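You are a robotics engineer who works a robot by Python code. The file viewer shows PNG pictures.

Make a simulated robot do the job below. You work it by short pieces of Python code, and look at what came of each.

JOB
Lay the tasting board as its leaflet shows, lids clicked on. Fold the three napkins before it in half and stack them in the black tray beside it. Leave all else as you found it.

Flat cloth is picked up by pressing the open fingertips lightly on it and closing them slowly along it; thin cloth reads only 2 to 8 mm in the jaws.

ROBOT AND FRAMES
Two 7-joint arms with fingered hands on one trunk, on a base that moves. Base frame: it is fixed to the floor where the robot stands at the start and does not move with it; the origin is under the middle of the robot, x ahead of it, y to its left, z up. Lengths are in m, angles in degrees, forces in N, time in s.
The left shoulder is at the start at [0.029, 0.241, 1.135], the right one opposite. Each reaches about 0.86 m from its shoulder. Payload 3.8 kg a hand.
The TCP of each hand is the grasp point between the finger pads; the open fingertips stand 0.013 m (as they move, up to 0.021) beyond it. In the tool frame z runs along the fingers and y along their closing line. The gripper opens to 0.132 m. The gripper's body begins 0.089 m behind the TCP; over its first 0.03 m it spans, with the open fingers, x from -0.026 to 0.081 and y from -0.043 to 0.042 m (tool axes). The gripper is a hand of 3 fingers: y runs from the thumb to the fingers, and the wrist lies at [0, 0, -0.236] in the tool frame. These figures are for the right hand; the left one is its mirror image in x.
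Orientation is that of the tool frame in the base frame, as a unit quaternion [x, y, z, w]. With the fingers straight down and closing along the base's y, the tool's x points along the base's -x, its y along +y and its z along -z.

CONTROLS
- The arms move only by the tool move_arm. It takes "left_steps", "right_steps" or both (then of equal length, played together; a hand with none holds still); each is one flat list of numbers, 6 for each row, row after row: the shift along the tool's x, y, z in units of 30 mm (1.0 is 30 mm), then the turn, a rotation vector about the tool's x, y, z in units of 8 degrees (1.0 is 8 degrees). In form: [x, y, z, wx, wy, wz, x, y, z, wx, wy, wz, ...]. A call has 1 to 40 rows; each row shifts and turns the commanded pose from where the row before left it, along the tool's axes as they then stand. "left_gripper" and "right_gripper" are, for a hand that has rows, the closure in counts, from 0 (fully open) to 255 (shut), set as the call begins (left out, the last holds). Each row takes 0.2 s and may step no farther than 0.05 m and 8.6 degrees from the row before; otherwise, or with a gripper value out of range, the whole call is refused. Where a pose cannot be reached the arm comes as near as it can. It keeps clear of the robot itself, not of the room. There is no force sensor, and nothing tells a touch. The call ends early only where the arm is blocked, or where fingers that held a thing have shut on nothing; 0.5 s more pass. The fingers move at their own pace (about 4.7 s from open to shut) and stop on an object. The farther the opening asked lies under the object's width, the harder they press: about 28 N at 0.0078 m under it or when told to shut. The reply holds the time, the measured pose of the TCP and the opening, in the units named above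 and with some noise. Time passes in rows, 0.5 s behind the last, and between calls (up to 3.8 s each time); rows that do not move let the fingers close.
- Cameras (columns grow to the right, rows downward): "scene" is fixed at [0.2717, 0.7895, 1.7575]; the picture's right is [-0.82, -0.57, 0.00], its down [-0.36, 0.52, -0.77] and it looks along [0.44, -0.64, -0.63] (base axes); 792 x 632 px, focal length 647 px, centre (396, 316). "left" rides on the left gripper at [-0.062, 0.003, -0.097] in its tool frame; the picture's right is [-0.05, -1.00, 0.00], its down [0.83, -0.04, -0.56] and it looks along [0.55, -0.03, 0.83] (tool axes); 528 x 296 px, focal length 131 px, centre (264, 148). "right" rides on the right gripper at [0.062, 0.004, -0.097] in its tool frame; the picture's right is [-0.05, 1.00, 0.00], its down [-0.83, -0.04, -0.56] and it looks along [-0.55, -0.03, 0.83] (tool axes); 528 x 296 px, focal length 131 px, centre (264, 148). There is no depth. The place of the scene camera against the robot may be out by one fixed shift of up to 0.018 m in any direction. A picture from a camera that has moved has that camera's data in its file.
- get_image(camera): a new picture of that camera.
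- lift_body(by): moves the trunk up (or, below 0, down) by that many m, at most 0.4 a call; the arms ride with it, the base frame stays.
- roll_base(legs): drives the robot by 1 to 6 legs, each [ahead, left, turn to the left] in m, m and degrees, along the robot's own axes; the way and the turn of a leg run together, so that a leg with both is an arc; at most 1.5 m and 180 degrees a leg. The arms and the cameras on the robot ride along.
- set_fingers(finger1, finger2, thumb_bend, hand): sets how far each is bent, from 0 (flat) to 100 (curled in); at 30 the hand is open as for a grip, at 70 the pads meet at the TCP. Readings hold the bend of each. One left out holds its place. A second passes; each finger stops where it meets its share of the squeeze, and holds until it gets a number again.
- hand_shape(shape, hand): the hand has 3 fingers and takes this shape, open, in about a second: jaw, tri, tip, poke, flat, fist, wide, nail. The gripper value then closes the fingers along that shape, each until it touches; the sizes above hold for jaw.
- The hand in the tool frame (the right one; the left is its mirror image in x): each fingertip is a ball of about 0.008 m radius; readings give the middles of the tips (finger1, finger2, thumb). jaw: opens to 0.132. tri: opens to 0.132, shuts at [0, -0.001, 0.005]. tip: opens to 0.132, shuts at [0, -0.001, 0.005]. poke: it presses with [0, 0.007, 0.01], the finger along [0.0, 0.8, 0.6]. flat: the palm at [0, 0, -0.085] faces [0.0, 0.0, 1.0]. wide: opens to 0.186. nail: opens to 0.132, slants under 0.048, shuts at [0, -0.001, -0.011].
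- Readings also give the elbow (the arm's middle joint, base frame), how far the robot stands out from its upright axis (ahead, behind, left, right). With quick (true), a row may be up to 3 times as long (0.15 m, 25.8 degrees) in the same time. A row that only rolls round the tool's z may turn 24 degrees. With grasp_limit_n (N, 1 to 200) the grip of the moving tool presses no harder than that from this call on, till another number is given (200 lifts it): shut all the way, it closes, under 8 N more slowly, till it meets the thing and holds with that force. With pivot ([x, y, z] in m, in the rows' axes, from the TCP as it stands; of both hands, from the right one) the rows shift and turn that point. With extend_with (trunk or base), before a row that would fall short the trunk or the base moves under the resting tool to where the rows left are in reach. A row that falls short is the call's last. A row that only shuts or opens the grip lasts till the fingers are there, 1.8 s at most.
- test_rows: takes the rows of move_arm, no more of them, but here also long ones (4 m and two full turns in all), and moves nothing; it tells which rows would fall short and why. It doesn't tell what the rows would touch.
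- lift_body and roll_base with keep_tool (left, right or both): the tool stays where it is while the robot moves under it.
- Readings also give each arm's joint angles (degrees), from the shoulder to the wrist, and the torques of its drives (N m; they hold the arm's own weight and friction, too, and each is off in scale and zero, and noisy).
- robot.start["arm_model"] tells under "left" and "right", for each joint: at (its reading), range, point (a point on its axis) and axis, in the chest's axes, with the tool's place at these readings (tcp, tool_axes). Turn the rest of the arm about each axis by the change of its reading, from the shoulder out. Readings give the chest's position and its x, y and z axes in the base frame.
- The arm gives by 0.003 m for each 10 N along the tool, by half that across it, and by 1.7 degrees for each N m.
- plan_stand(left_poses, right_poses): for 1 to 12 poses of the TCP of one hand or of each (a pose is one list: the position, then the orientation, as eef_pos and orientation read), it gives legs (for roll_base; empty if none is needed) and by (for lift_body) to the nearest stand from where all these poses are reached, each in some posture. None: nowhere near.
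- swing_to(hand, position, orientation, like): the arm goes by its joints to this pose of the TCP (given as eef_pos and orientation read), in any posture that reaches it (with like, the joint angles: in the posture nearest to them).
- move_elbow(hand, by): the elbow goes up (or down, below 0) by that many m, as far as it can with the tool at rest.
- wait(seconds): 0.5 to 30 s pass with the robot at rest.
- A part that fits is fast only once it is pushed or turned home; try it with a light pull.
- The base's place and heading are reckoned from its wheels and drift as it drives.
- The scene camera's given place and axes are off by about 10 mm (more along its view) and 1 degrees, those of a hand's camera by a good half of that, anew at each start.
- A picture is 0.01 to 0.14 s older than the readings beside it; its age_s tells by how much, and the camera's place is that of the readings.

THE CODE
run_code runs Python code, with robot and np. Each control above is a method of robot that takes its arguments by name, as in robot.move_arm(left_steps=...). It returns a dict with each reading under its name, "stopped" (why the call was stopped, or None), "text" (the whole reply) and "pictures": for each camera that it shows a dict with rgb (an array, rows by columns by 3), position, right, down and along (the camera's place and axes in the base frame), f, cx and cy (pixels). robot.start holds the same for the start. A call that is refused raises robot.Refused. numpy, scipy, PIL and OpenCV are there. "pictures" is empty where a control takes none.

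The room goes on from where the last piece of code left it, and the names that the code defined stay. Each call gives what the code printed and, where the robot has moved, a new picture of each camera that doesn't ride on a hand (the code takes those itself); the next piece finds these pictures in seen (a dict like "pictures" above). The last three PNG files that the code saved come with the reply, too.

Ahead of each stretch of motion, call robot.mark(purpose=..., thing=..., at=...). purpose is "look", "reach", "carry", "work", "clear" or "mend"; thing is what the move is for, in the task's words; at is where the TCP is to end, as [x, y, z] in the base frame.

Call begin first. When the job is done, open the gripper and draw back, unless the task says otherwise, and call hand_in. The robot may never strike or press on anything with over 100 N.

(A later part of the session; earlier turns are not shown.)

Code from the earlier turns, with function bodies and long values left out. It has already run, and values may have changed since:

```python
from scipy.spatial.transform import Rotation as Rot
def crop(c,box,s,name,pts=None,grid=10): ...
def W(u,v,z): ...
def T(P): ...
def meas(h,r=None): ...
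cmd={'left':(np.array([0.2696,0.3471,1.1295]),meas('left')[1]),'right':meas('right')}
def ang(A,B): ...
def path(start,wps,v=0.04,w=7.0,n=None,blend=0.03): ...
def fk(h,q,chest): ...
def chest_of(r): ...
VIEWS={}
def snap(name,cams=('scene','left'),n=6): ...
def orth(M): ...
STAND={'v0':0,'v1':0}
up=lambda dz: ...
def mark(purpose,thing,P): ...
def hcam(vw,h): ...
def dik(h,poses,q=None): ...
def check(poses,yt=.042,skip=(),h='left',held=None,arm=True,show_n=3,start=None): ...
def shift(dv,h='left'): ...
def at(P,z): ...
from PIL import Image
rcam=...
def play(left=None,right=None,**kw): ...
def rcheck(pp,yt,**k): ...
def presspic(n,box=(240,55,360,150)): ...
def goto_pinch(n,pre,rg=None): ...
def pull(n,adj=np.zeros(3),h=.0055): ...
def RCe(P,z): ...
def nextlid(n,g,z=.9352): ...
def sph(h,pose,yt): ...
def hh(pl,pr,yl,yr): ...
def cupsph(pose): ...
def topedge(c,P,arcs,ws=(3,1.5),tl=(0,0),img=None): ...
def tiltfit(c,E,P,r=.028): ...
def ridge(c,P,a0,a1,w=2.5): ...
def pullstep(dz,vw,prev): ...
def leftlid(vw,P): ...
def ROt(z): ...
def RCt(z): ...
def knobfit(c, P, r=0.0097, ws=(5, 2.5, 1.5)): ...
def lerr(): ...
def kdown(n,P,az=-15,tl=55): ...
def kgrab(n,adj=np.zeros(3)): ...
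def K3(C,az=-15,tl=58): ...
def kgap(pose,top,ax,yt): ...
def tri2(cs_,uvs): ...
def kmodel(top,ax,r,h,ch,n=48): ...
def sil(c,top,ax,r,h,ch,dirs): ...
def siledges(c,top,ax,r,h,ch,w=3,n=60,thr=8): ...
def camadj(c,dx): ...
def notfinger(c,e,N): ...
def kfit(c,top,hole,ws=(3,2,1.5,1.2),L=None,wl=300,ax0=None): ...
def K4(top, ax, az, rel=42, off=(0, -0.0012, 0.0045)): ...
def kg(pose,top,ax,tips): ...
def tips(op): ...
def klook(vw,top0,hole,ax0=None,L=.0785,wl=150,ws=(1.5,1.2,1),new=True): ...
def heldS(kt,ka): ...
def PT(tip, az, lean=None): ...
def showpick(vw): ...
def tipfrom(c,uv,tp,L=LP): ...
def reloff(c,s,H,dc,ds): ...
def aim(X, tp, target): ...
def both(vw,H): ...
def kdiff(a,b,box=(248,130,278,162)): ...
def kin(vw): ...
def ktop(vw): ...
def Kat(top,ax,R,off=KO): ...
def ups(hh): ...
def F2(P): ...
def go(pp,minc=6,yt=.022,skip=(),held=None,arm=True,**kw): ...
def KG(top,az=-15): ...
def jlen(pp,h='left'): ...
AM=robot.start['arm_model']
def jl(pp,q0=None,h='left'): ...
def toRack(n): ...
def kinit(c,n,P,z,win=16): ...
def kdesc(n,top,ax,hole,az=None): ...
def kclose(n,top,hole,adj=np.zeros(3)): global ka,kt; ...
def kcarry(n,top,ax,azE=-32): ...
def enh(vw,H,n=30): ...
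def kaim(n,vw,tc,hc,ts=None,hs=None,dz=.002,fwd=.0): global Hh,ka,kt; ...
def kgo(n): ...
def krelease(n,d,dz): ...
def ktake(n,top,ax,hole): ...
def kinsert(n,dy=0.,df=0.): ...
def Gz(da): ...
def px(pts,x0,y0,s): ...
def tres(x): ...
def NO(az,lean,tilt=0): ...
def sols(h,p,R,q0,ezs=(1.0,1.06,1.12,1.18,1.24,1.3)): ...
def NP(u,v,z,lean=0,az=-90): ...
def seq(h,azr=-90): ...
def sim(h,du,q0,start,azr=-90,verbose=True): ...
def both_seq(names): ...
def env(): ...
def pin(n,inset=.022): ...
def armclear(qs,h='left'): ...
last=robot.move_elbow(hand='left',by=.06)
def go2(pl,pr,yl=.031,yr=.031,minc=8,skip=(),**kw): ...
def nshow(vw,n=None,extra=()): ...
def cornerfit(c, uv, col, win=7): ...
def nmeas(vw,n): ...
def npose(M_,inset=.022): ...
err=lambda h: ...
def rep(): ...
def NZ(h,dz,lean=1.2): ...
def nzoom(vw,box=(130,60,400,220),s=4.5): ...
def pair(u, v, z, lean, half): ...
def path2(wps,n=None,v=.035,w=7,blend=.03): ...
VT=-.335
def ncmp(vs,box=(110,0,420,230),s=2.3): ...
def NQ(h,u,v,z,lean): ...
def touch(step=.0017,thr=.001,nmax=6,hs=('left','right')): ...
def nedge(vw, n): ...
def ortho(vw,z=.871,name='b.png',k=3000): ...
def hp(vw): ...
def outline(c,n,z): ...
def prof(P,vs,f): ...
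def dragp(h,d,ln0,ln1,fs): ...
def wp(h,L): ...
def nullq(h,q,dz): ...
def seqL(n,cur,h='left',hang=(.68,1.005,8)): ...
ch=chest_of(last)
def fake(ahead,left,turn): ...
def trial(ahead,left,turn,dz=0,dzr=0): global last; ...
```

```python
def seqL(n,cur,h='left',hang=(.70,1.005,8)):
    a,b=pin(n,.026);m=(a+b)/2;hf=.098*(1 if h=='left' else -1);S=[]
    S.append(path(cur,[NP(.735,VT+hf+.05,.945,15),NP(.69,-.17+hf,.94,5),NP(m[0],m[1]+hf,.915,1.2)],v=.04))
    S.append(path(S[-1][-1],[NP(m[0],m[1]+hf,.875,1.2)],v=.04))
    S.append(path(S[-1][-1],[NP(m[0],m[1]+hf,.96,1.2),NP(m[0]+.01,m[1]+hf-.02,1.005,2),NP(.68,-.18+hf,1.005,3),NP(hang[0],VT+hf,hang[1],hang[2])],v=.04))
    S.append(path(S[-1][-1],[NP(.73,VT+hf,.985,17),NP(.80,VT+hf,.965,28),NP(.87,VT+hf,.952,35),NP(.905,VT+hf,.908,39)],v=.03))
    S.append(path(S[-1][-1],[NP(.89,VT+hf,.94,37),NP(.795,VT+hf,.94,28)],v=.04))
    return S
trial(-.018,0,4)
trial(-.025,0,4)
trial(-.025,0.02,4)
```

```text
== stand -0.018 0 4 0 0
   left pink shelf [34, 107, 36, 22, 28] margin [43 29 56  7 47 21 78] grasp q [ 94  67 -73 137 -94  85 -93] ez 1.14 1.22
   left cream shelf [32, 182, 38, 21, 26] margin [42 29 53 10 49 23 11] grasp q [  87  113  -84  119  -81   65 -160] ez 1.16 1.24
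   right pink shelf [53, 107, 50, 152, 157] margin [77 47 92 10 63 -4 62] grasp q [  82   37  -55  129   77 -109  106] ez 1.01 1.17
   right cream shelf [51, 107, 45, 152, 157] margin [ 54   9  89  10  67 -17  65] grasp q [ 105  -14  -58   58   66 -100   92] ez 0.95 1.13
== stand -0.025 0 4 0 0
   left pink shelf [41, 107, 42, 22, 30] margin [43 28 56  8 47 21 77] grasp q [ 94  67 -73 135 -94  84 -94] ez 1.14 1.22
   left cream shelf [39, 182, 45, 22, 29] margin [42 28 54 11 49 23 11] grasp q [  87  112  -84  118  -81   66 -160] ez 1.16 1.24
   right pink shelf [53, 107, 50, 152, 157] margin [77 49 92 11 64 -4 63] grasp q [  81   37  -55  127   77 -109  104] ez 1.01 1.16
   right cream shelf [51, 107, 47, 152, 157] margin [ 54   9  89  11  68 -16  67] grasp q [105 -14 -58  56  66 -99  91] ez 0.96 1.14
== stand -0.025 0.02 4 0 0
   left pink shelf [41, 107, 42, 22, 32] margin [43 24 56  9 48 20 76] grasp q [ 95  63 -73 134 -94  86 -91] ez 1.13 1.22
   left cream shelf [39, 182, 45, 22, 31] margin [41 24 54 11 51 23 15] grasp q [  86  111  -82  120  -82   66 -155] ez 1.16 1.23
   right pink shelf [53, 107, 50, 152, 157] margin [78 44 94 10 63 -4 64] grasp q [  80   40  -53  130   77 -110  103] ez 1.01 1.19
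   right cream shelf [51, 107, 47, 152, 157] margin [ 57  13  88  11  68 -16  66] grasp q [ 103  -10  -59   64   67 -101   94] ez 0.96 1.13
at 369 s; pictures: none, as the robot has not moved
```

```python
def ride(r_old,r_new,P):
    c0,R0=chest_of(r_old);c1,R1=chest_of(r_new);D=orth(R1@R0.T);return (c1+D@(P[0]-c0),D@P[1])
leg=[-.022,.008,4]
F=fake(*leg);pL=ride(last,F,cmd['left']);pR=ride(last,F,cmd['right']);print(T(pL[0]),T(pR[0]))
a_=check([pL],yt=(.018,)*3,arm=False);b_=rcheck([pR],(.018,)*3,arm=False);assert min(a_,b_)>15
a,b=pin('pink',.026)
mark('reach','pink napkin',W(a[0],a[1],.915))
old=last;r=robot.roll_base(legs=[leg]);print(r['stopped'],r['robot x, y, heading'],r['chest position'],old['chest position']);last=r
for h in('left','right'):
    cmd[h]=ride(old,r,cmd[h]);print(h,T(cmd[h][0]).round(4),(T(err(h))*1000).round(1),ang(cmd[h][1],meas(h)[1]))
print(r['text'][:600])
```

```text
[ 0.7823 -0.1957  0.938 ] [ 0.7964 -0.3971  0.938 ]
  clear 1 rows [(25, 'trayN', 1), (30, 'trayL', 1), (42, 'board', 1)]
  clear 1 rows [(27, 'trayN', 1), (62, 'trayR', 1), (135, 'shelf', 1)]
None [0.3025, -0.0527, 10.2] [0.3249, -0.0458, 1.1273] [0.3482, -0.0512, 1.1275]
left [ 0.7816 -0.1976  0.9377] [-0.1  0.7  0.6] 0.3103528153228218
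right [ 0.7957 -0.399   0.9377] [0.6 2.8 0.2] 0.30330071010234055
time: 370.4
left_eef_pos: [0.7984, -0.11, 0.9383]
left_orientation: [0.623, 0.745, 0.181, 0.151]
left_opening: 0.0173
left_shape: jaw
left_bend: [65.0, 65.0, 65.0]
left_fingertips: [[-0.012, 0.0172, 0.0051], [0.0121, 0.0166, 0.0049], [0.0002, -0.018, 0.0039]]
left_joint angles: [119.6, 15.7, -81.0, 88.7, -109.1, 87.0, -80.0]
left_joint torques: [14.18, 5.03, 5.1, -1.06, -0.31, 0.1, -0.02]
left_elbow: [0.6479, 0.165, 1.182]
right_eef_pos: [0.835, -0.3065, 0.9379]
right_orientation: [0.623, 0.747, 0.18, 0.147]
right_opening: 0.0177
right_shape: jaw
right_bend: [65.0, 65.0, 65.0]
right_fingertips
at 370 s; pictures: scene
```

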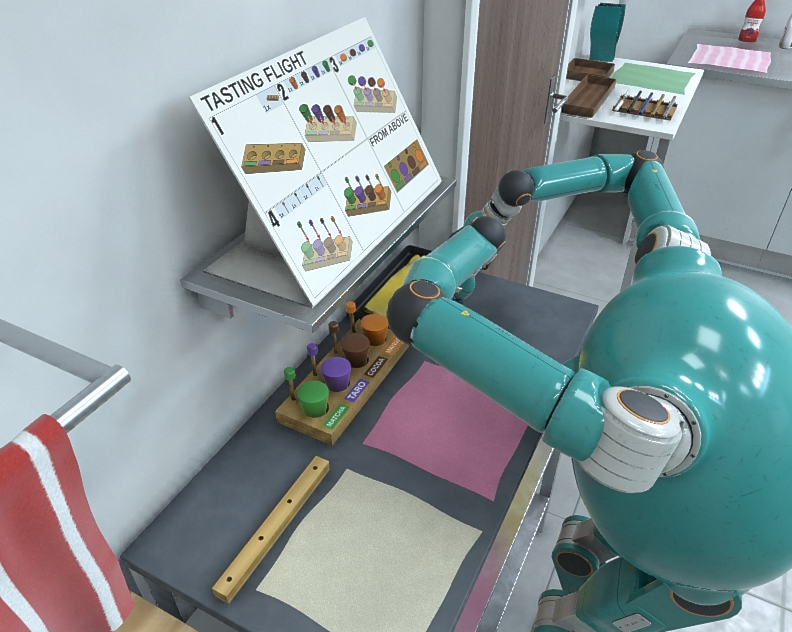

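```python
snap('y10',('scene','left','right'));STAND['y10']=1
A=ortho('y9');B=ortho('y10');Image.fromarray(np.vstack([A,B])).save('b.png')
pl=path(cmd['left'],[NP(.735,-.16,.945,14),NP(.69,-.06,.938,5),NQ('left',a[0],a[1],.915,1.2)],v=.04)
pr=path(cmd['right'],[NP(.738,-.362,.945,14),NP(.692,-.262,.938,5),NQ('right',b[0],b[1],.915,1.2)],n=len(pl))
go2(pl,pr,.031,.031,dry=True)
r=play(pl,pr,test=True)
```

```text
pred q [100.  68. -70. 135. -87.  87. -94.] elbow [0.58  0.38  1.165]
  clear 11 rows [(39, 'trayL', 1), (39, 'trayN', 1), (40, 'shelf', 3)]
  pred q [  85.   38.  -50.  130.   85. -112.  108.] elbow [ 0.682 -0.387  1.044]
  clear 11 rows [(35, 'trayN', 1), (54, 'shelf', 6), (84, 'trayR', 1)]
  hand-hand 26 
  L {'n': 11, 'sum': 171, 'mx': 6, 'lim': 8, 'q': [100, 68, -70, 135, -87, 87, -94], 'ez': (1.164, 1.182), 'el': [0.58, 0.38, 1.17]} 
  R {'n': 11, 'sum': 249, 'mx': 8, 'lim': 2, 'q': [85, 39, -50, 129, 84, -112, 107], 'ez': (1.041, 1.137), 'el': [0.68, -0.39, 1.04]}
11 rows: every row is in reach
left fingertips at the last pose, as now bent (base frame): [[0.639, 0.145, 0.91], [0.636, 0.169, 0.91], [0.603, 0.153, 0.91]]
right fingertips at the last pose, as now bent (base frame): [[0.656, -0.029, 0.91], [0.658, -0.053, 0.909], [0.621, -0.045, 0.909]]
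at 370 s; pictures: scene, b.png
```

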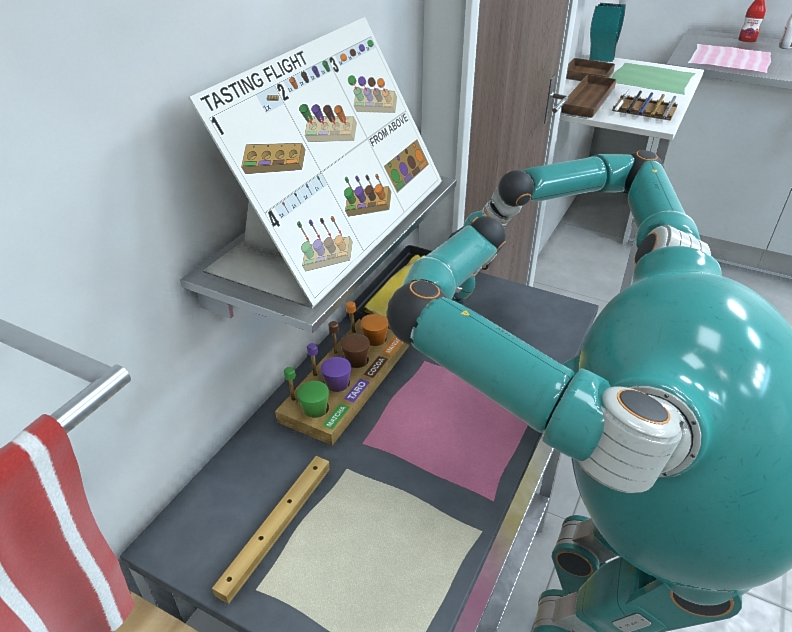

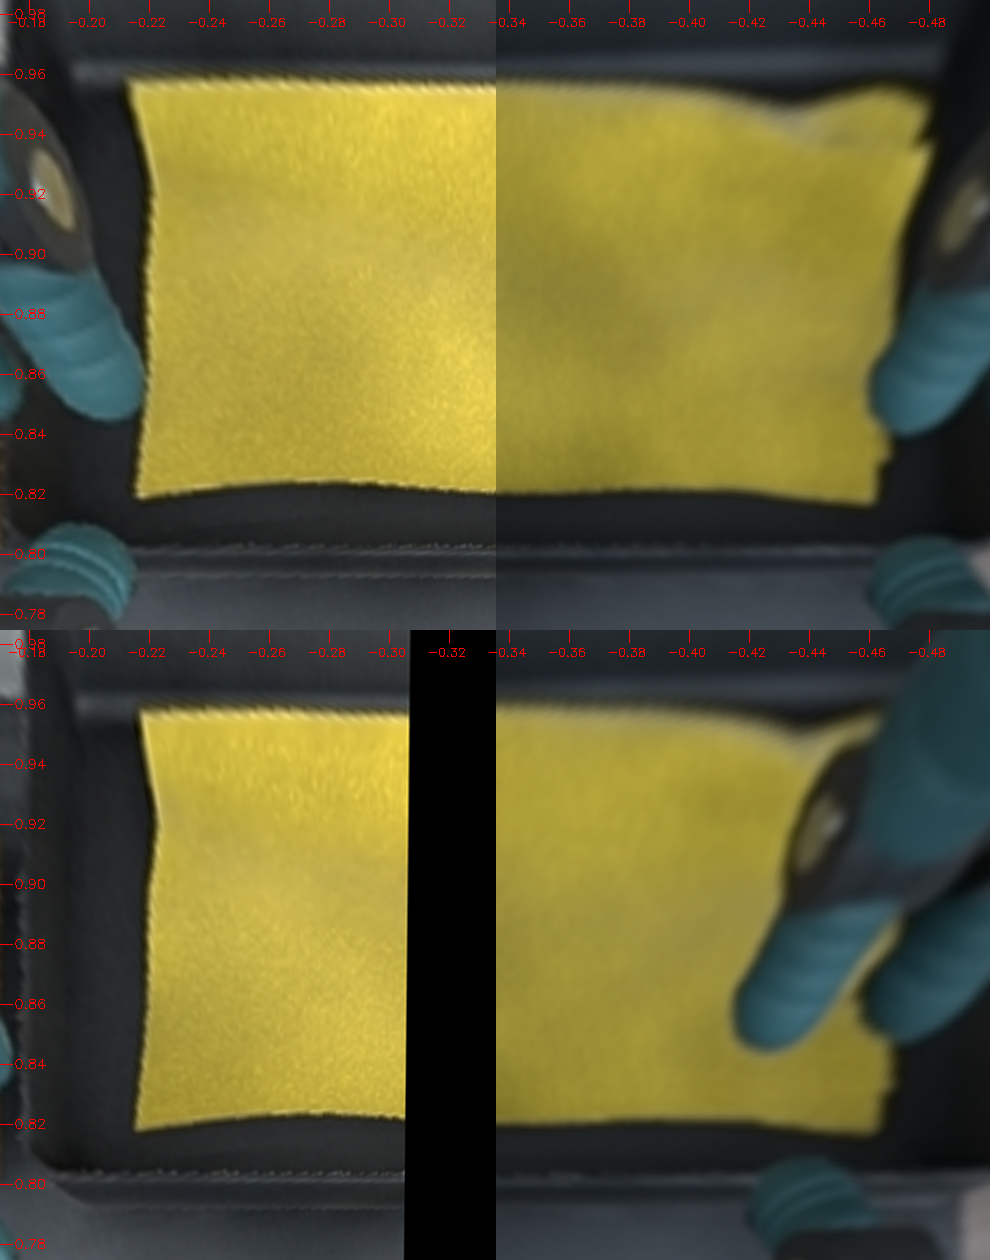

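```python
mark('reach','pink napkin',pl[-1][0])
r=go2(pl,pr,.031,.031,minc=15,lg=168,rg=168);print(r['stopped'])
snap('p1',('scene','left','right'));STAND['p1']=1
M_=nmeas('p1','pink');PN=npose(M_,.026);print({h:T(PN[h]).round(4) for h in PN},np.linalg.norm(PN['left']-PN['right']))
nshow('p1','pink')
```

```text
pred q [100.  68. -70. 135. -87.  87. -94.] elbow [0.58  0.38  1.165]
  clear 11 rows [(39, 'trayL', 1), (39, 'trayN', 1), (40, 'shelf', 3)]
  pred q [  85.   38.  -50.  130.   85. -112.  108.] elbow [ 0.682 -0.387  1.044]
  clear 11 rows [(35, 'trayN', 1), (54, 'shelf', 6), (84, 'trayR', 1)]
  hand-hand 26 
  L {'n': 11, 'sum': 171, 'mx': 6, 'lim': 8, 'q': [100, 68, -70, 135, -87, 87, -94], 'ez': (1.164, 1.182), 'el': [0.58, 0.38, 1.17]} 
  R {'n': 11, 'sum': 249, 'mx': 8, 'lim': 2, 'q': [85, 39, -50, 129, 84, -112, 107], 'ez': (1.041, 1.137), 'el': [0.68, -0.39, 1.04]}
t 373.0 stopped: None
left uvz [0.6332 0.0864 0.9142] err mm [-0.5  1.4 -0.2] deg 0.57 open 0.0447 bend [57.0, 56.0, 57.0] 
   q [99.7, 68.2, -70.4, 135.9, -87.2, 86.2, -93.9] elbow [0.578 0.382 1.166]
right uvz [ 0.6314 -0.113   0.9144] err mm [-0.1  2.9  2.4] deg 0.18 open 0.0442 bend [56.0, 57.0, 57.0] 
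   q [96.4, 45.5, -62.6, 129.5, 89.2, -98.1, 107.9] elbow [ 0.69  -0.403  1.11 ]
None
left [[164.3, 136.8], [359.0, 153.1]] corners(told) [[0.7578, 0.1068, 0.8645], [0.506, 0.1158, 0.8645]] mid [0.6319 0.1113 0.8645]
right [[359.8, 144.0], [171.3, 149.0]] corners(told) [[0.7616, -0.1459, 0.8618], [0.5092, -0.1362, 0.8618]] mid [ 0.6354 -0.141   0.8618]
{'left': array([0.6319, 0.0853, 0.8645]), 'right': array([ 0.6354, -0.115 ,  0.8618])} 0.200372493452253
at 373 s; pictures: scene, a.png
```

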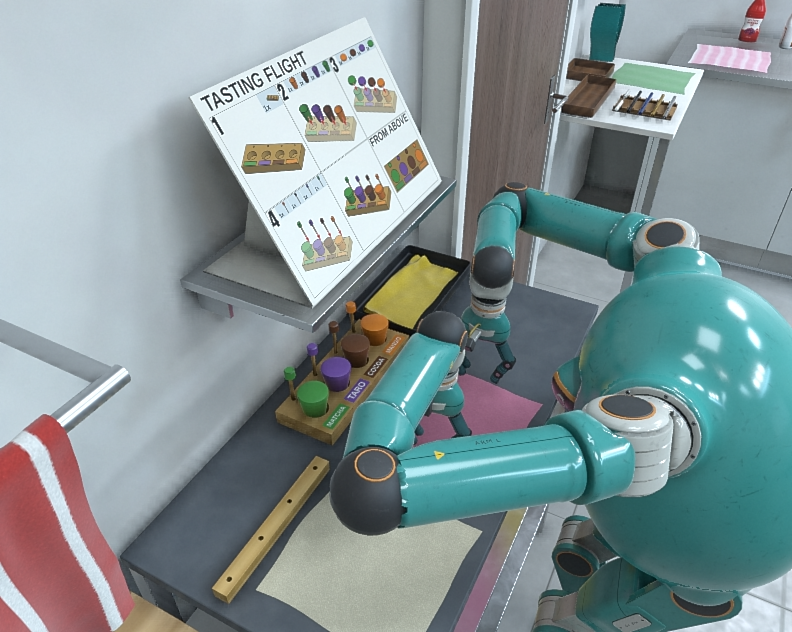

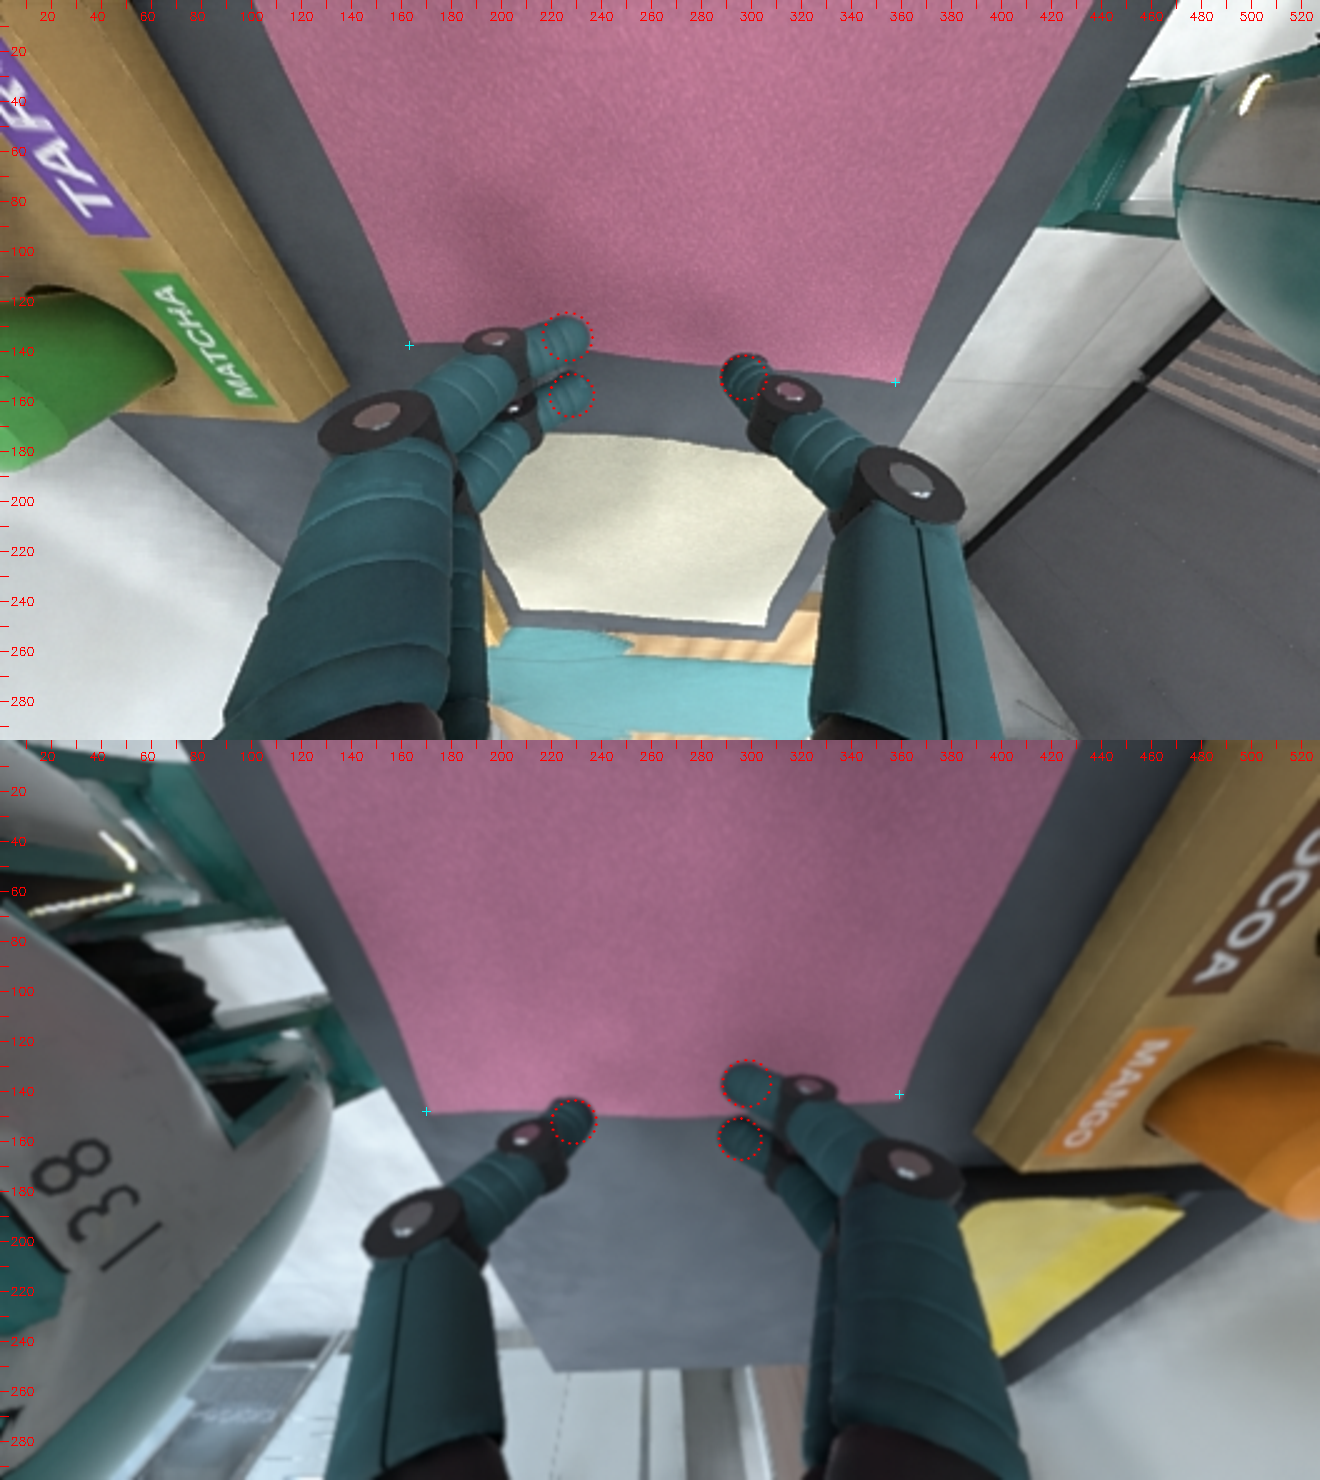

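```python
crop(VIEWS['p1']['scene'],(340,230,490,350),7,'b.png',grid=20)
for h in('left','right'):
    c=hcam('p1',h) if h=='left' else rcam('p1')
    o=outline(c,'pink',.8646)
    for u in(.52,.56,.60,.63,.66,.70,.74):
        s=o[(abs(o[:,0]-u)<.003)];print(h,u,(s[:,1].max() if h=='left' else s[:,1].min()).round(4) if len(s) else None,end=' | ')
    print()
    for v in ((.10,.08,.06,.04) if h=='left' else (-.13,-.11,-.09,-.07)):
        s=o[(abs(o[:,1]-v)<.002)];print('   v',v,s[:,0].min().round(4),s[:,0].max().round(4),((s[:,0].min()+s[:,0].max())/2).round(4))
```

```text
left 0.52 0.1144 | left 0.56 0.1115 | left 0.6 0.1106 | left 0.63 0.1093 | left 0.66 0.1066 | left 0.7 0.0953 | left 0.74 0.1053 | 
   v 0.1 0.5084 0.758 0.6332
   v 0.08 0.511 0.7582 0.6346
   v 0.06 0.5123 0.7584 0.6354
   v 0.04 0.5128 0.7596 0.6362
right 0.52 -0.136 | right 0.56 -0.138 | right 0.6 -0.1437 | right 0.63 -0.1475 | right 0.66 -0.1481 | right 0.7 -0.1265 | right 0.74 -0.1446 | 
   v -0.13 0.5048 0.7568 0.6308
   v -0.11 0.5079 0.7562 0.6321
   v -0.09 0.511 0.7575 0.6343
   v -0.07 0.5132 0.7607 0.6369
at 373 s; pictures: b.png
```

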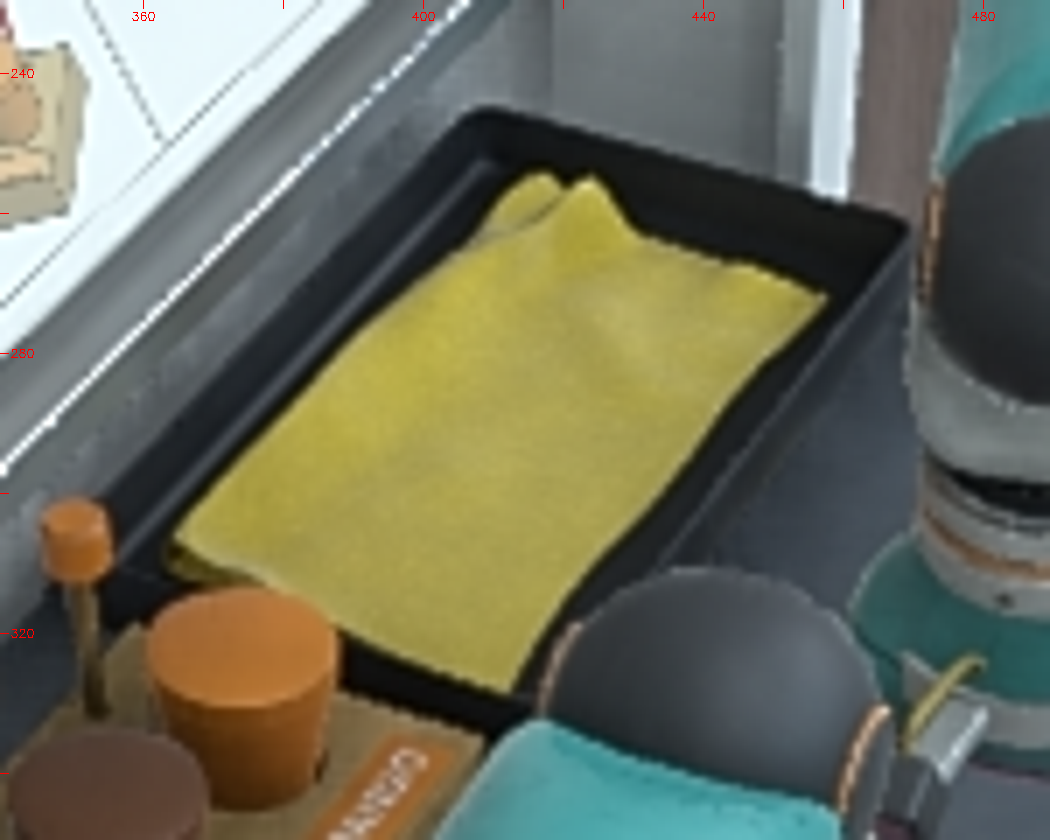

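```python
PN={'left':W(.6328,.0815,.8645),'right':W(.6354,-.117,.8618)}
eh={h:at(err(h),0) for h in PN};print({h:(T(eh[h])*1000).round(1) for h in eh})
pl=path(cmd['left'],[NZ('left',.016)],n=4);pr=path(cmd['right'],[NZ('right',.0165)],n=4)
mark('reach','pink napkin',NZ('left',.011)[0])
r=go2(pl,pr,.031,.031,minc=15);r0=last;rep()
touch();rep()
snap('p2',('left','right'));STAND['p2']=1;nzoom('p2')
```

```text
{'left': array([-0.5,  1.4,  0. ]), 'right': array([-0.1,  2.9,  0. ])}
  pred q [ 97.  65. -74. 135. -93.  85. -92.] elbow [0.586 0.375 1.145]
  clear 4 rows [(98, 'shelf', 1), (113, 'board', 4), (128, 'rack', 4)]
  pred q [ 93.  46. -66. 130.  84. -96. 107.] elbow [ 0.685 -0.409  1.09 ]
  clear 4 rows [(82, 'shelf', 1), (116, 'board', 4), (119, 'trayL', 4)]
  hand-hand 24 
  L {'n': 4, 'sum': 19, 'mx': 2, 'lim': 8, 'q': [97, 65, -74, 135, -93, 85, -92], 'ez': (1.145, 1.162), 'el': [0.59, 0.38, 1.15]} 
  R {'n': 4, 'sum': 18, 'mx': 1, 'lim': 14, 'q': [92, 46, -66, 129, 83, -96, 106], 'ez': (1.089, 1.105), 'el': [0.68, -0.41, 1.09]}
t 374.3 stopped: None
left uvz [0.6339 0.0815 0.8798] err mm [ 0.8  0.9 -0.7] deg 0.37 open 0.0447 bend [57.0, 56.0, 57.0] 
   q [96.0, 65.5, -73.2, 135.3, -93.4, 84.6, -92.6] elbow [0.585 0.377 1.144]
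right uvz [ 0.6348 -0.1159  0.8805] err mm [-0.6  2.9  2.2] deg 0.37 open 0.0442 bend [56.0, 57.0, 57.0] 
   q [92.6, 45.5, -65.6, 129.1, 83.6, -96.0, 106.2] elbow [ 0.685 -0.41   1.089]
   left z over cloth 15.3 err [ 0.8  0.9 -0.7] F [0. 0. 0.] [[-0.0125, 0.03, 0.0046], [0.0117, 0.0308, 0.0039], [0.0005, -0.0317, 0.0039]]
   right z over cloth 18.7 err [-0.6  2.9  2.2] F [0. 0. 0.] [[0.013, 0.03, 0.0045], [-0.0118, 0.03, 0.0049], [-0.0002, -0.0319, 0.005]]
[('left', np.float64(0.8783), np.float64(0.2), np.float64(0.6)), ('right', np.float64(0.8786), np.float64(-0.2), np.float64(1.2))]
[('left', np.float64(0.8766), np.float64(0.2), np.float64(0.6)), ('right', np.float64(0.8773), np.float64(0.2), np.float64(1.4))]
[('left', np.float64(0.8761), np.float64(1.4), np.float64(2.5)), ('right', np.float64(0.8756), np.float64(0.2), np.float64(1.1))]
[('left', np.float64(0.8758), np.float64(1.1), np.float64(1.7)), ('right', np.float64(0.8745), np.float64(0.8), np.float64(2.7))]
[('left', np.float64(0.8761), np.float64(1.4), np.float64(1.0)), ('right', np.float64(0.874), np.float64(2.0), np.float64(5.2))]
   left z over cloth 11.6 err [-0.1  0.8  0.7] F [-0.8  0.2  1. ] [[-0.0125, 0.03, 0.0046], [0.0117, 0.0308, 0.0039], [0.0005, -0.0307, 0.0038]]
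   right z over cloth 12.2 err [0.1 3.1 4.2] F [ 0.6 -2.1  5.2] [[0.013, 0.03, 0.0045], [-0.0118, 0.03, 0.0049], [-0.0002, -0.032, 0.0038]]
at 377 s; pictures: scene, a.png
```

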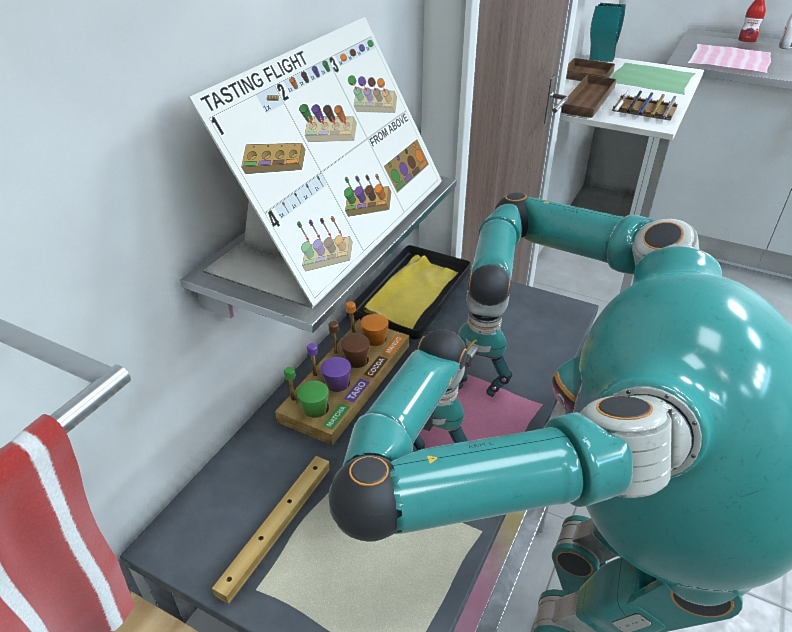

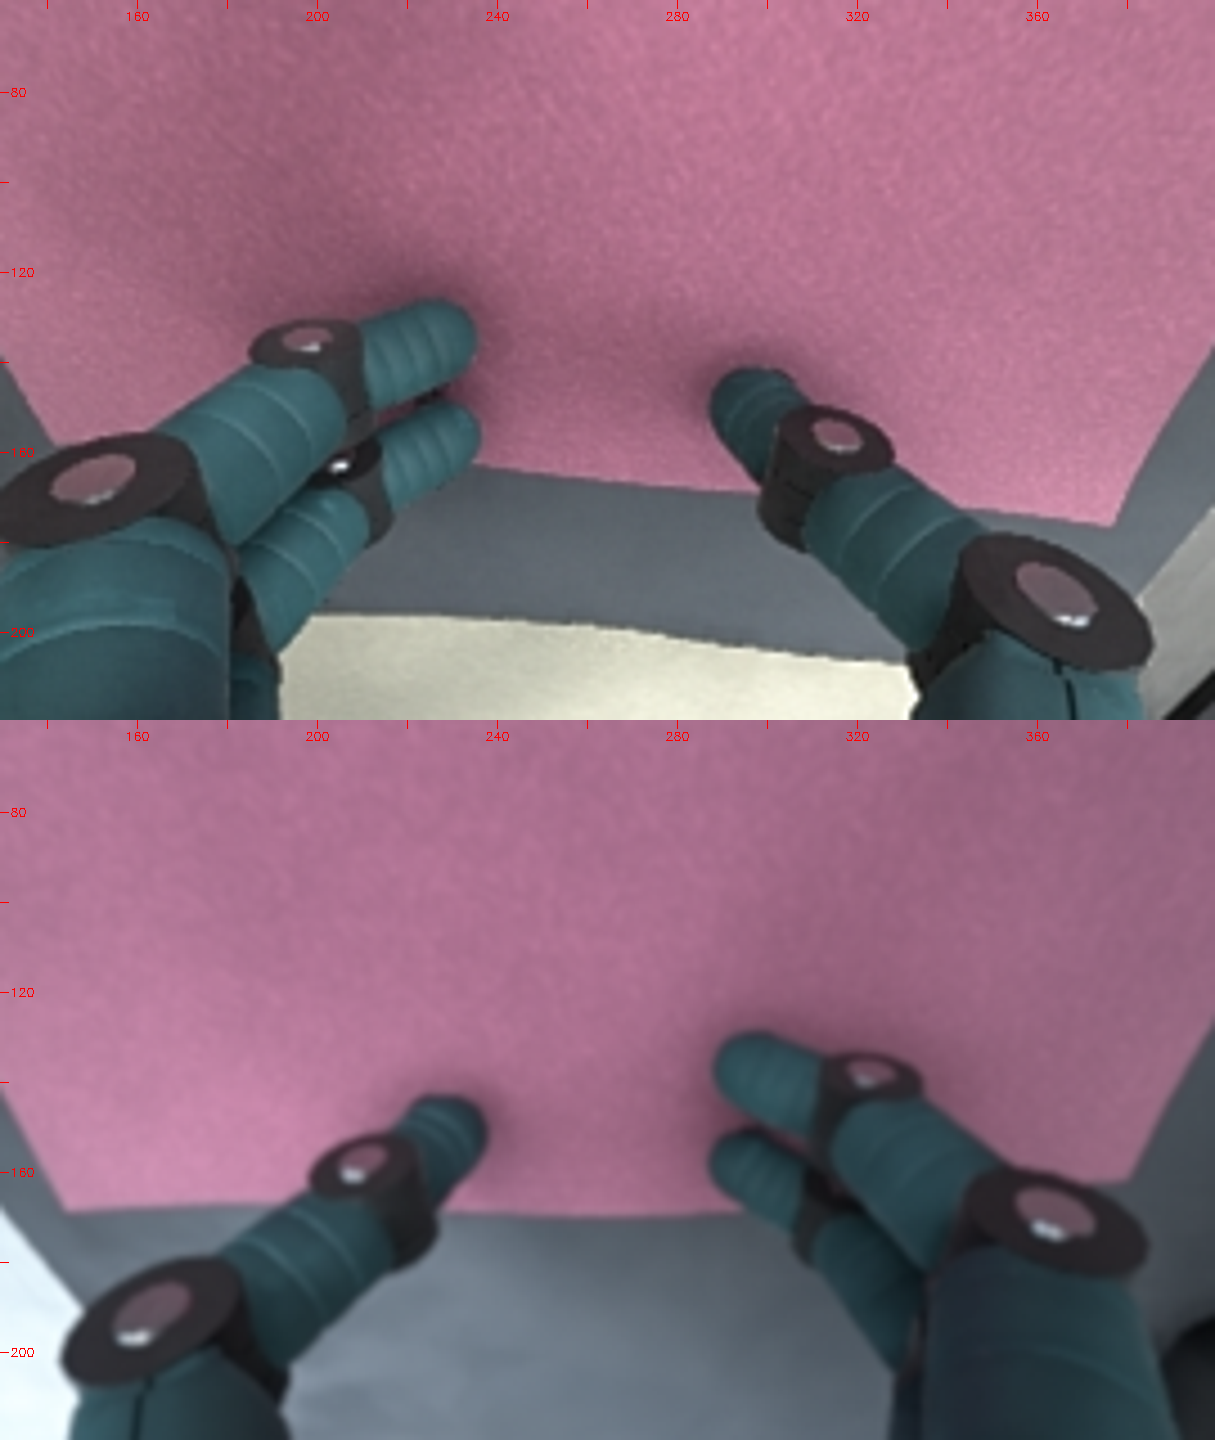

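```python
import linecache
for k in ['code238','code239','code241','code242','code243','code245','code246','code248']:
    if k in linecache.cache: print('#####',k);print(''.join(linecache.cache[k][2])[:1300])
print([ (v,VIEWS[v]['r']['left_fingertips'],VIEWS[v]['r']['right_fingertips']) for v in ('y2','y3','y4','y5','y6') if v in VIEWS])
try: ncmp(['y2','y3','y5'],box=(150,70,380,210),s=3)
except Exception as e: print(e)
```

```text
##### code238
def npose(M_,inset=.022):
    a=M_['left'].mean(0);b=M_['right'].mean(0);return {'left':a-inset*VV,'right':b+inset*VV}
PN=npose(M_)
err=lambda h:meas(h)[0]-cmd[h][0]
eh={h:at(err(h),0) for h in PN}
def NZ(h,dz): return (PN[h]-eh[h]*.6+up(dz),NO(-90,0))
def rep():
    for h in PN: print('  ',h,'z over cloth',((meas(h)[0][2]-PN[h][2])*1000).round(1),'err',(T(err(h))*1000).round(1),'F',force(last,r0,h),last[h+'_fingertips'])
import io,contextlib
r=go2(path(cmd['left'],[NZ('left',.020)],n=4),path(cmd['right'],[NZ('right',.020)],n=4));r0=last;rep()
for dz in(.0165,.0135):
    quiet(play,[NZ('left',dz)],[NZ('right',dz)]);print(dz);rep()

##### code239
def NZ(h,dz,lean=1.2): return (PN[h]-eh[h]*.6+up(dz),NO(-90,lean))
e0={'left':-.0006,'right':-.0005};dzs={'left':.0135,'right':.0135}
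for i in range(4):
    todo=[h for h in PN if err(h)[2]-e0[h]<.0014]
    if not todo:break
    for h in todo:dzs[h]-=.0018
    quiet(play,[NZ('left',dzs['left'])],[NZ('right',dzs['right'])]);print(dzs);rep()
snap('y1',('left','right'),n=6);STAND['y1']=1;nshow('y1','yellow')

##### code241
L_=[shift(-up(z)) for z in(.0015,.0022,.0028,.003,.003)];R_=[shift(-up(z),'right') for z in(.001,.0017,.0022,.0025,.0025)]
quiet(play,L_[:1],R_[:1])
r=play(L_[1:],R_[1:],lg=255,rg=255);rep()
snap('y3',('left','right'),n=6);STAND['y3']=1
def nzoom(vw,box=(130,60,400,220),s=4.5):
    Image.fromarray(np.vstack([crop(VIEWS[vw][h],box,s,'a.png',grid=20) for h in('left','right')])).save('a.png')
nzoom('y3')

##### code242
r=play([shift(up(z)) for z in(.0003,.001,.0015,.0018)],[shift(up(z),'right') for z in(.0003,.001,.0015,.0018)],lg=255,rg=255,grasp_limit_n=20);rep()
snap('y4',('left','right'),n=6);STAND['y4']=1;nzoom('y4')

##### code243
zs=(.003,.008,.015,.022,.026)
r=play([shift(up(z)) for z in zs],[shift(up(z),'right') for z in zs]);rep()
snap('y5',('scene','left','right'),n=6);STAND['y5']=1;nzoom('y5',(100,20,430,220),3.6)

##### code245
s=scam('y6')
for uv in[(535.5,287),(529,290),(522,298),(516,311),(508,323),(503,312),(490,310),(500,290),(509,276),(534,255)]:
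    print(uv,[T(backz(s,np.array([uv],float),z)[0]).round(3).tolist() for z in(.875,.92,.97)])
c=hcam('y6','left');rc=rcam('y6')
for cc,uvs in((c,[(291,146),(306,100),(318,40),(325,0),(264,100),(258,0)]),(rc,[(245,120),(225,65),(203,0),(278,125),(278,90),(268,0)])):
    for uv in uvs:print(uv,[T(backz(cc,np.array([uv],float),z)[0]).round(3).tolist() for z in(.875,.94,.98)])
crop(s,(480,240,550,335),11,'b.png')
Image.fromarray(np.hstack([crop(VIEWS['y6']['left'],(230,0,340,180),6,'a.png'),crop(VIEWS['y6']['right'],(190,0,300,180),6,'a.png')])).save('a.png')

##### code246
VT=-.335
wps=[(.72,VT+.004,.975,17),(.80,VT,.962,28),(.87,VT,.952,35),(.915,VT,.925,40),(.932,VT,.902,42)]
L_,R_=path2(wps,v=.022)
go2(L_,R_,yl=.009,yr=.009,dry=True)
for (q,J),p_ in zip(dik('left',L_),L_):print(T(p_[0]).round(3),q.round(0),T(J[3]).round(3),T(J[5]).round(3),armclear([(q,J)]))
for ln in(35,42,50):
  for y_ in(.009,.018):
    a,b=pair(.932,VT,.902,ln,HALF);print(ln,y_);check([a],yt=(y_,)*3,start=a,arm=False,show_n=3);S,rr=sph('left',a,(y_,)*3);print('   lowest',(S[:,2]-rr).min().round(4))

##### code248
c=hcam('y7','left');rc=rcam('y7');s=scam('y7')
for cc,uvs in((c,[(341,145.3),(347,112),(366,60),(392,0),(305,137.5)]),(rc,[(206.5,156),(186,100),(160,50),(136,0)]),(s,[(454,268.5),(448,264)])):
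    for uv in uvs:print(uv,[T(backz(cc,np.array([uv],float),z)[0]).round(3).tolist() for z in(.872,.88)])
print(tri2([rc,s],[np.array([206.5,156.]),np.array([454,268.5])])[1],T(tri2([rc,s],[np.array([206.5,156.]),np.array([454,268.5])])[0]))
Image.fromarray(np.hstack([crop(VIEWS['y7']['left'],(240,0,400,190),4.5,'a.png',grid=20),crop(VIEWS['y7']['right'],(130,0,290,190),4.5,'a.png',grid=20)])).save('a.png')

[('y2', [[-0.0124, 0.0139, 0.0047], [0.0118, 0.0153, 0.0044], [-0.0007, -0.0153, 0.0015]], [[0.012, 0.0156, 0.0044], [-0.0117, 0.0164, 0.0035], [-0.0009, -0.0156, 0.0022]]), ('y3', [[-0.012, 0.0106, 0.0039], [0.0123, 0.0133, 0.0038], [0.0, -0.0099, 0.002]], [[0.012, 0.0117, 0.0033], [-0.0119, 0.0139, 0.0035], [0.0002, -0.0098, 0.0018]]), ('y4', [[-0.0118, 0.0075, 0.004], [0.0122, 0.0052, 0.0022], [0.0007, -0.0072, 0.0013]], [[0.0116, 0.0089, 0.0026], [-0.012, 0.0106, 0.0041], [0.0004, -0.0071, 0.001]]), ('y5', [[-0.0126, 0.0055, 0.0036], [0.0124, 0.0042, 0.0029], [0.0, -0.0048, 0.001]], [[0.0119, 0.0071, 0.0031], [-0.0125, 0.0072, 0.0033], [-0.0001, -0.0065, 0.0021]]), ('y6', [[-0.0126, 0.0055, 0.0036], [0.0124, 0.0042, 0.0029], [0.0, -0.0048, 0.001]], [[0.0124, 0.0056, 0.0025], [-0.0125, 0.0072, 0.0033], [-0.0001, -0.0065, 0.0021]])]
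at 377 s; pictures: a.png
```

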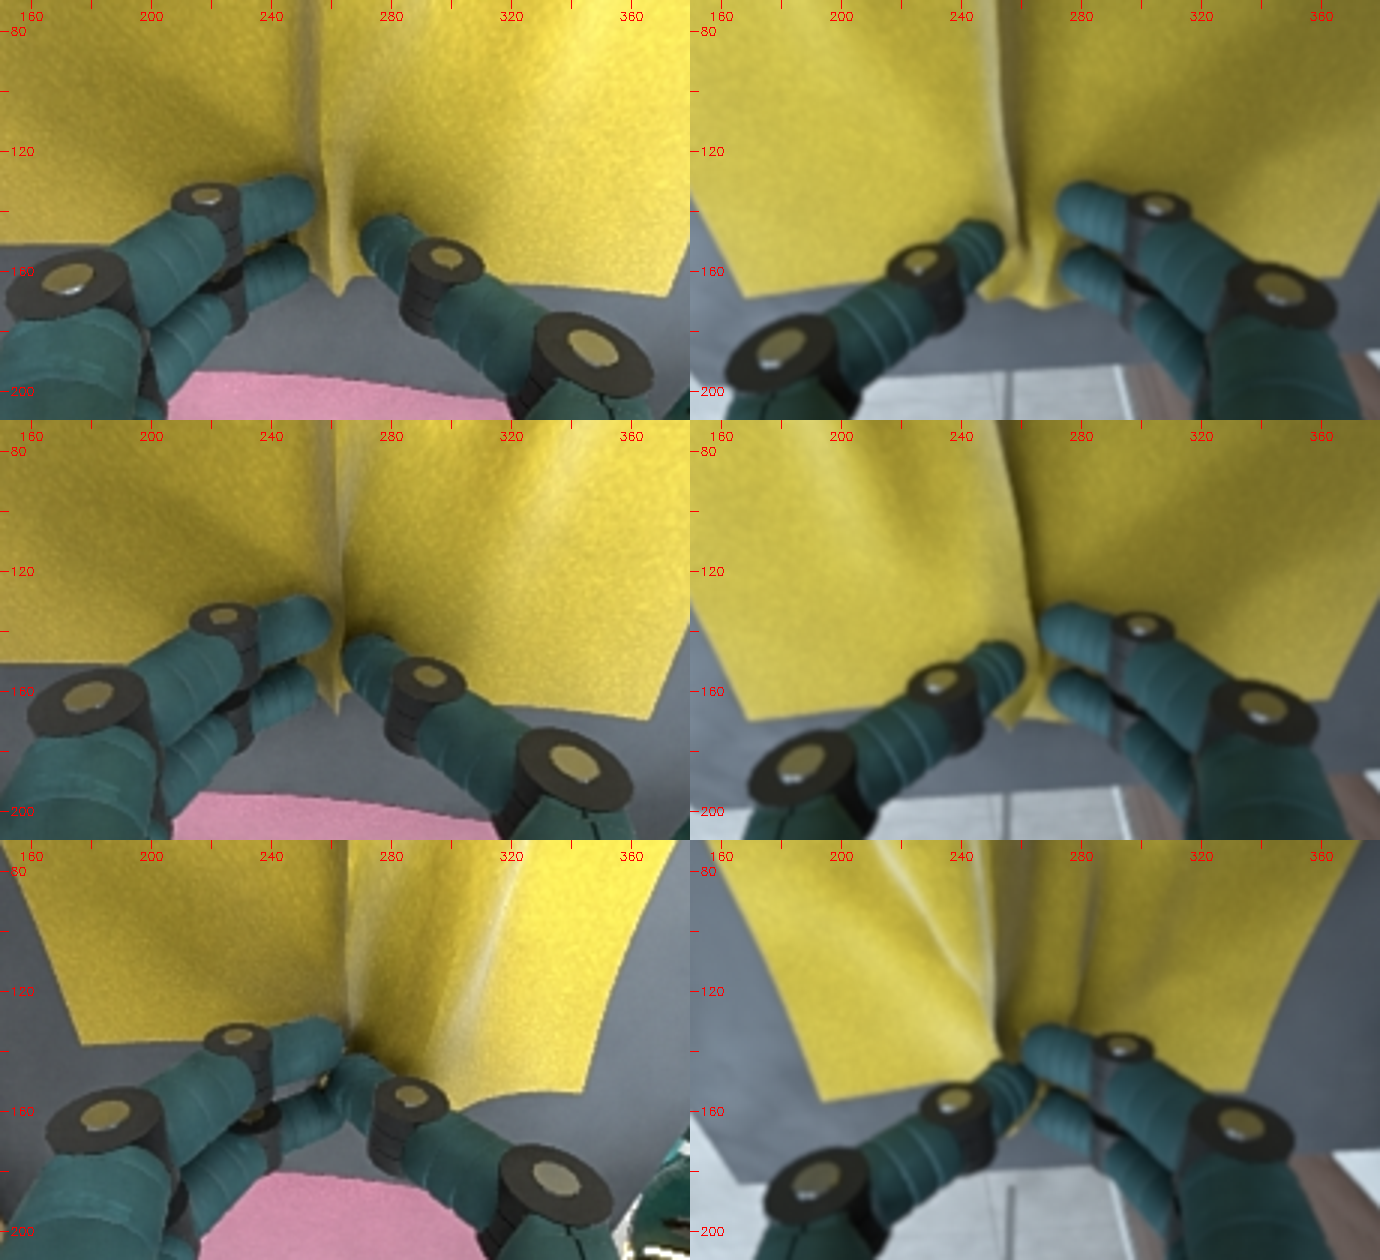

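```python
mark('work','pink napkin',cmd['left'][0])
r=play([shift(-up(z)) for z in(.0009,.0013,.0018,.0022,.0025)],[shift(-up(z),'right') for z in(0,.0002,.0006,.001,.0013)],lg=220,rg=220,grasp_limit_n=7);rep()
snap('p3',('left','right'));STAND['p3']=1;nzoom('p3')
```

```text
t 379.9 stopped: None
left uvz [0.6351 0.0821 0.8751] err mm [2.  1.4 2.2] deg 0.57 open 0.017 bend [65.0, 65.0, 65.0] 
   q [95.3, 65.4, -73.5, 135.1, -94.5, 84.3, -92.8] elbow [0.585 0.377 1.141]
right uvz [ 0.6358 -0.1151  0.8732] err mm [0.4 3.7 4.7] deg 0.37 open 0.0158 bend [67.0, 66.0, 66.0] 
   q [91.8, 45.3, -66.3, 128.9, 82.3, -95.5, 105.8] elbow [ 0.684 -0.41   1.084]
   left z over cloth 10.6 err [2.  1.4 2.2] F [2.3 1.1 4.3] [[-0.0118, 0.017, 0.0046], [0.0124, 0.0171, 0.0056], [-0.0003, -0.016, 0.0026]]
   right z over cloth 11.4 err [0.4 3.7 4.7] F [0.7 0.9 6.7] [[0.0118, 0.0136, 0.0043], [-0.0123, 0.0146, 0.0044], [-0.0004, -0.0141, 0.0021]]
at 380 s; pictures: scene, a.png
```

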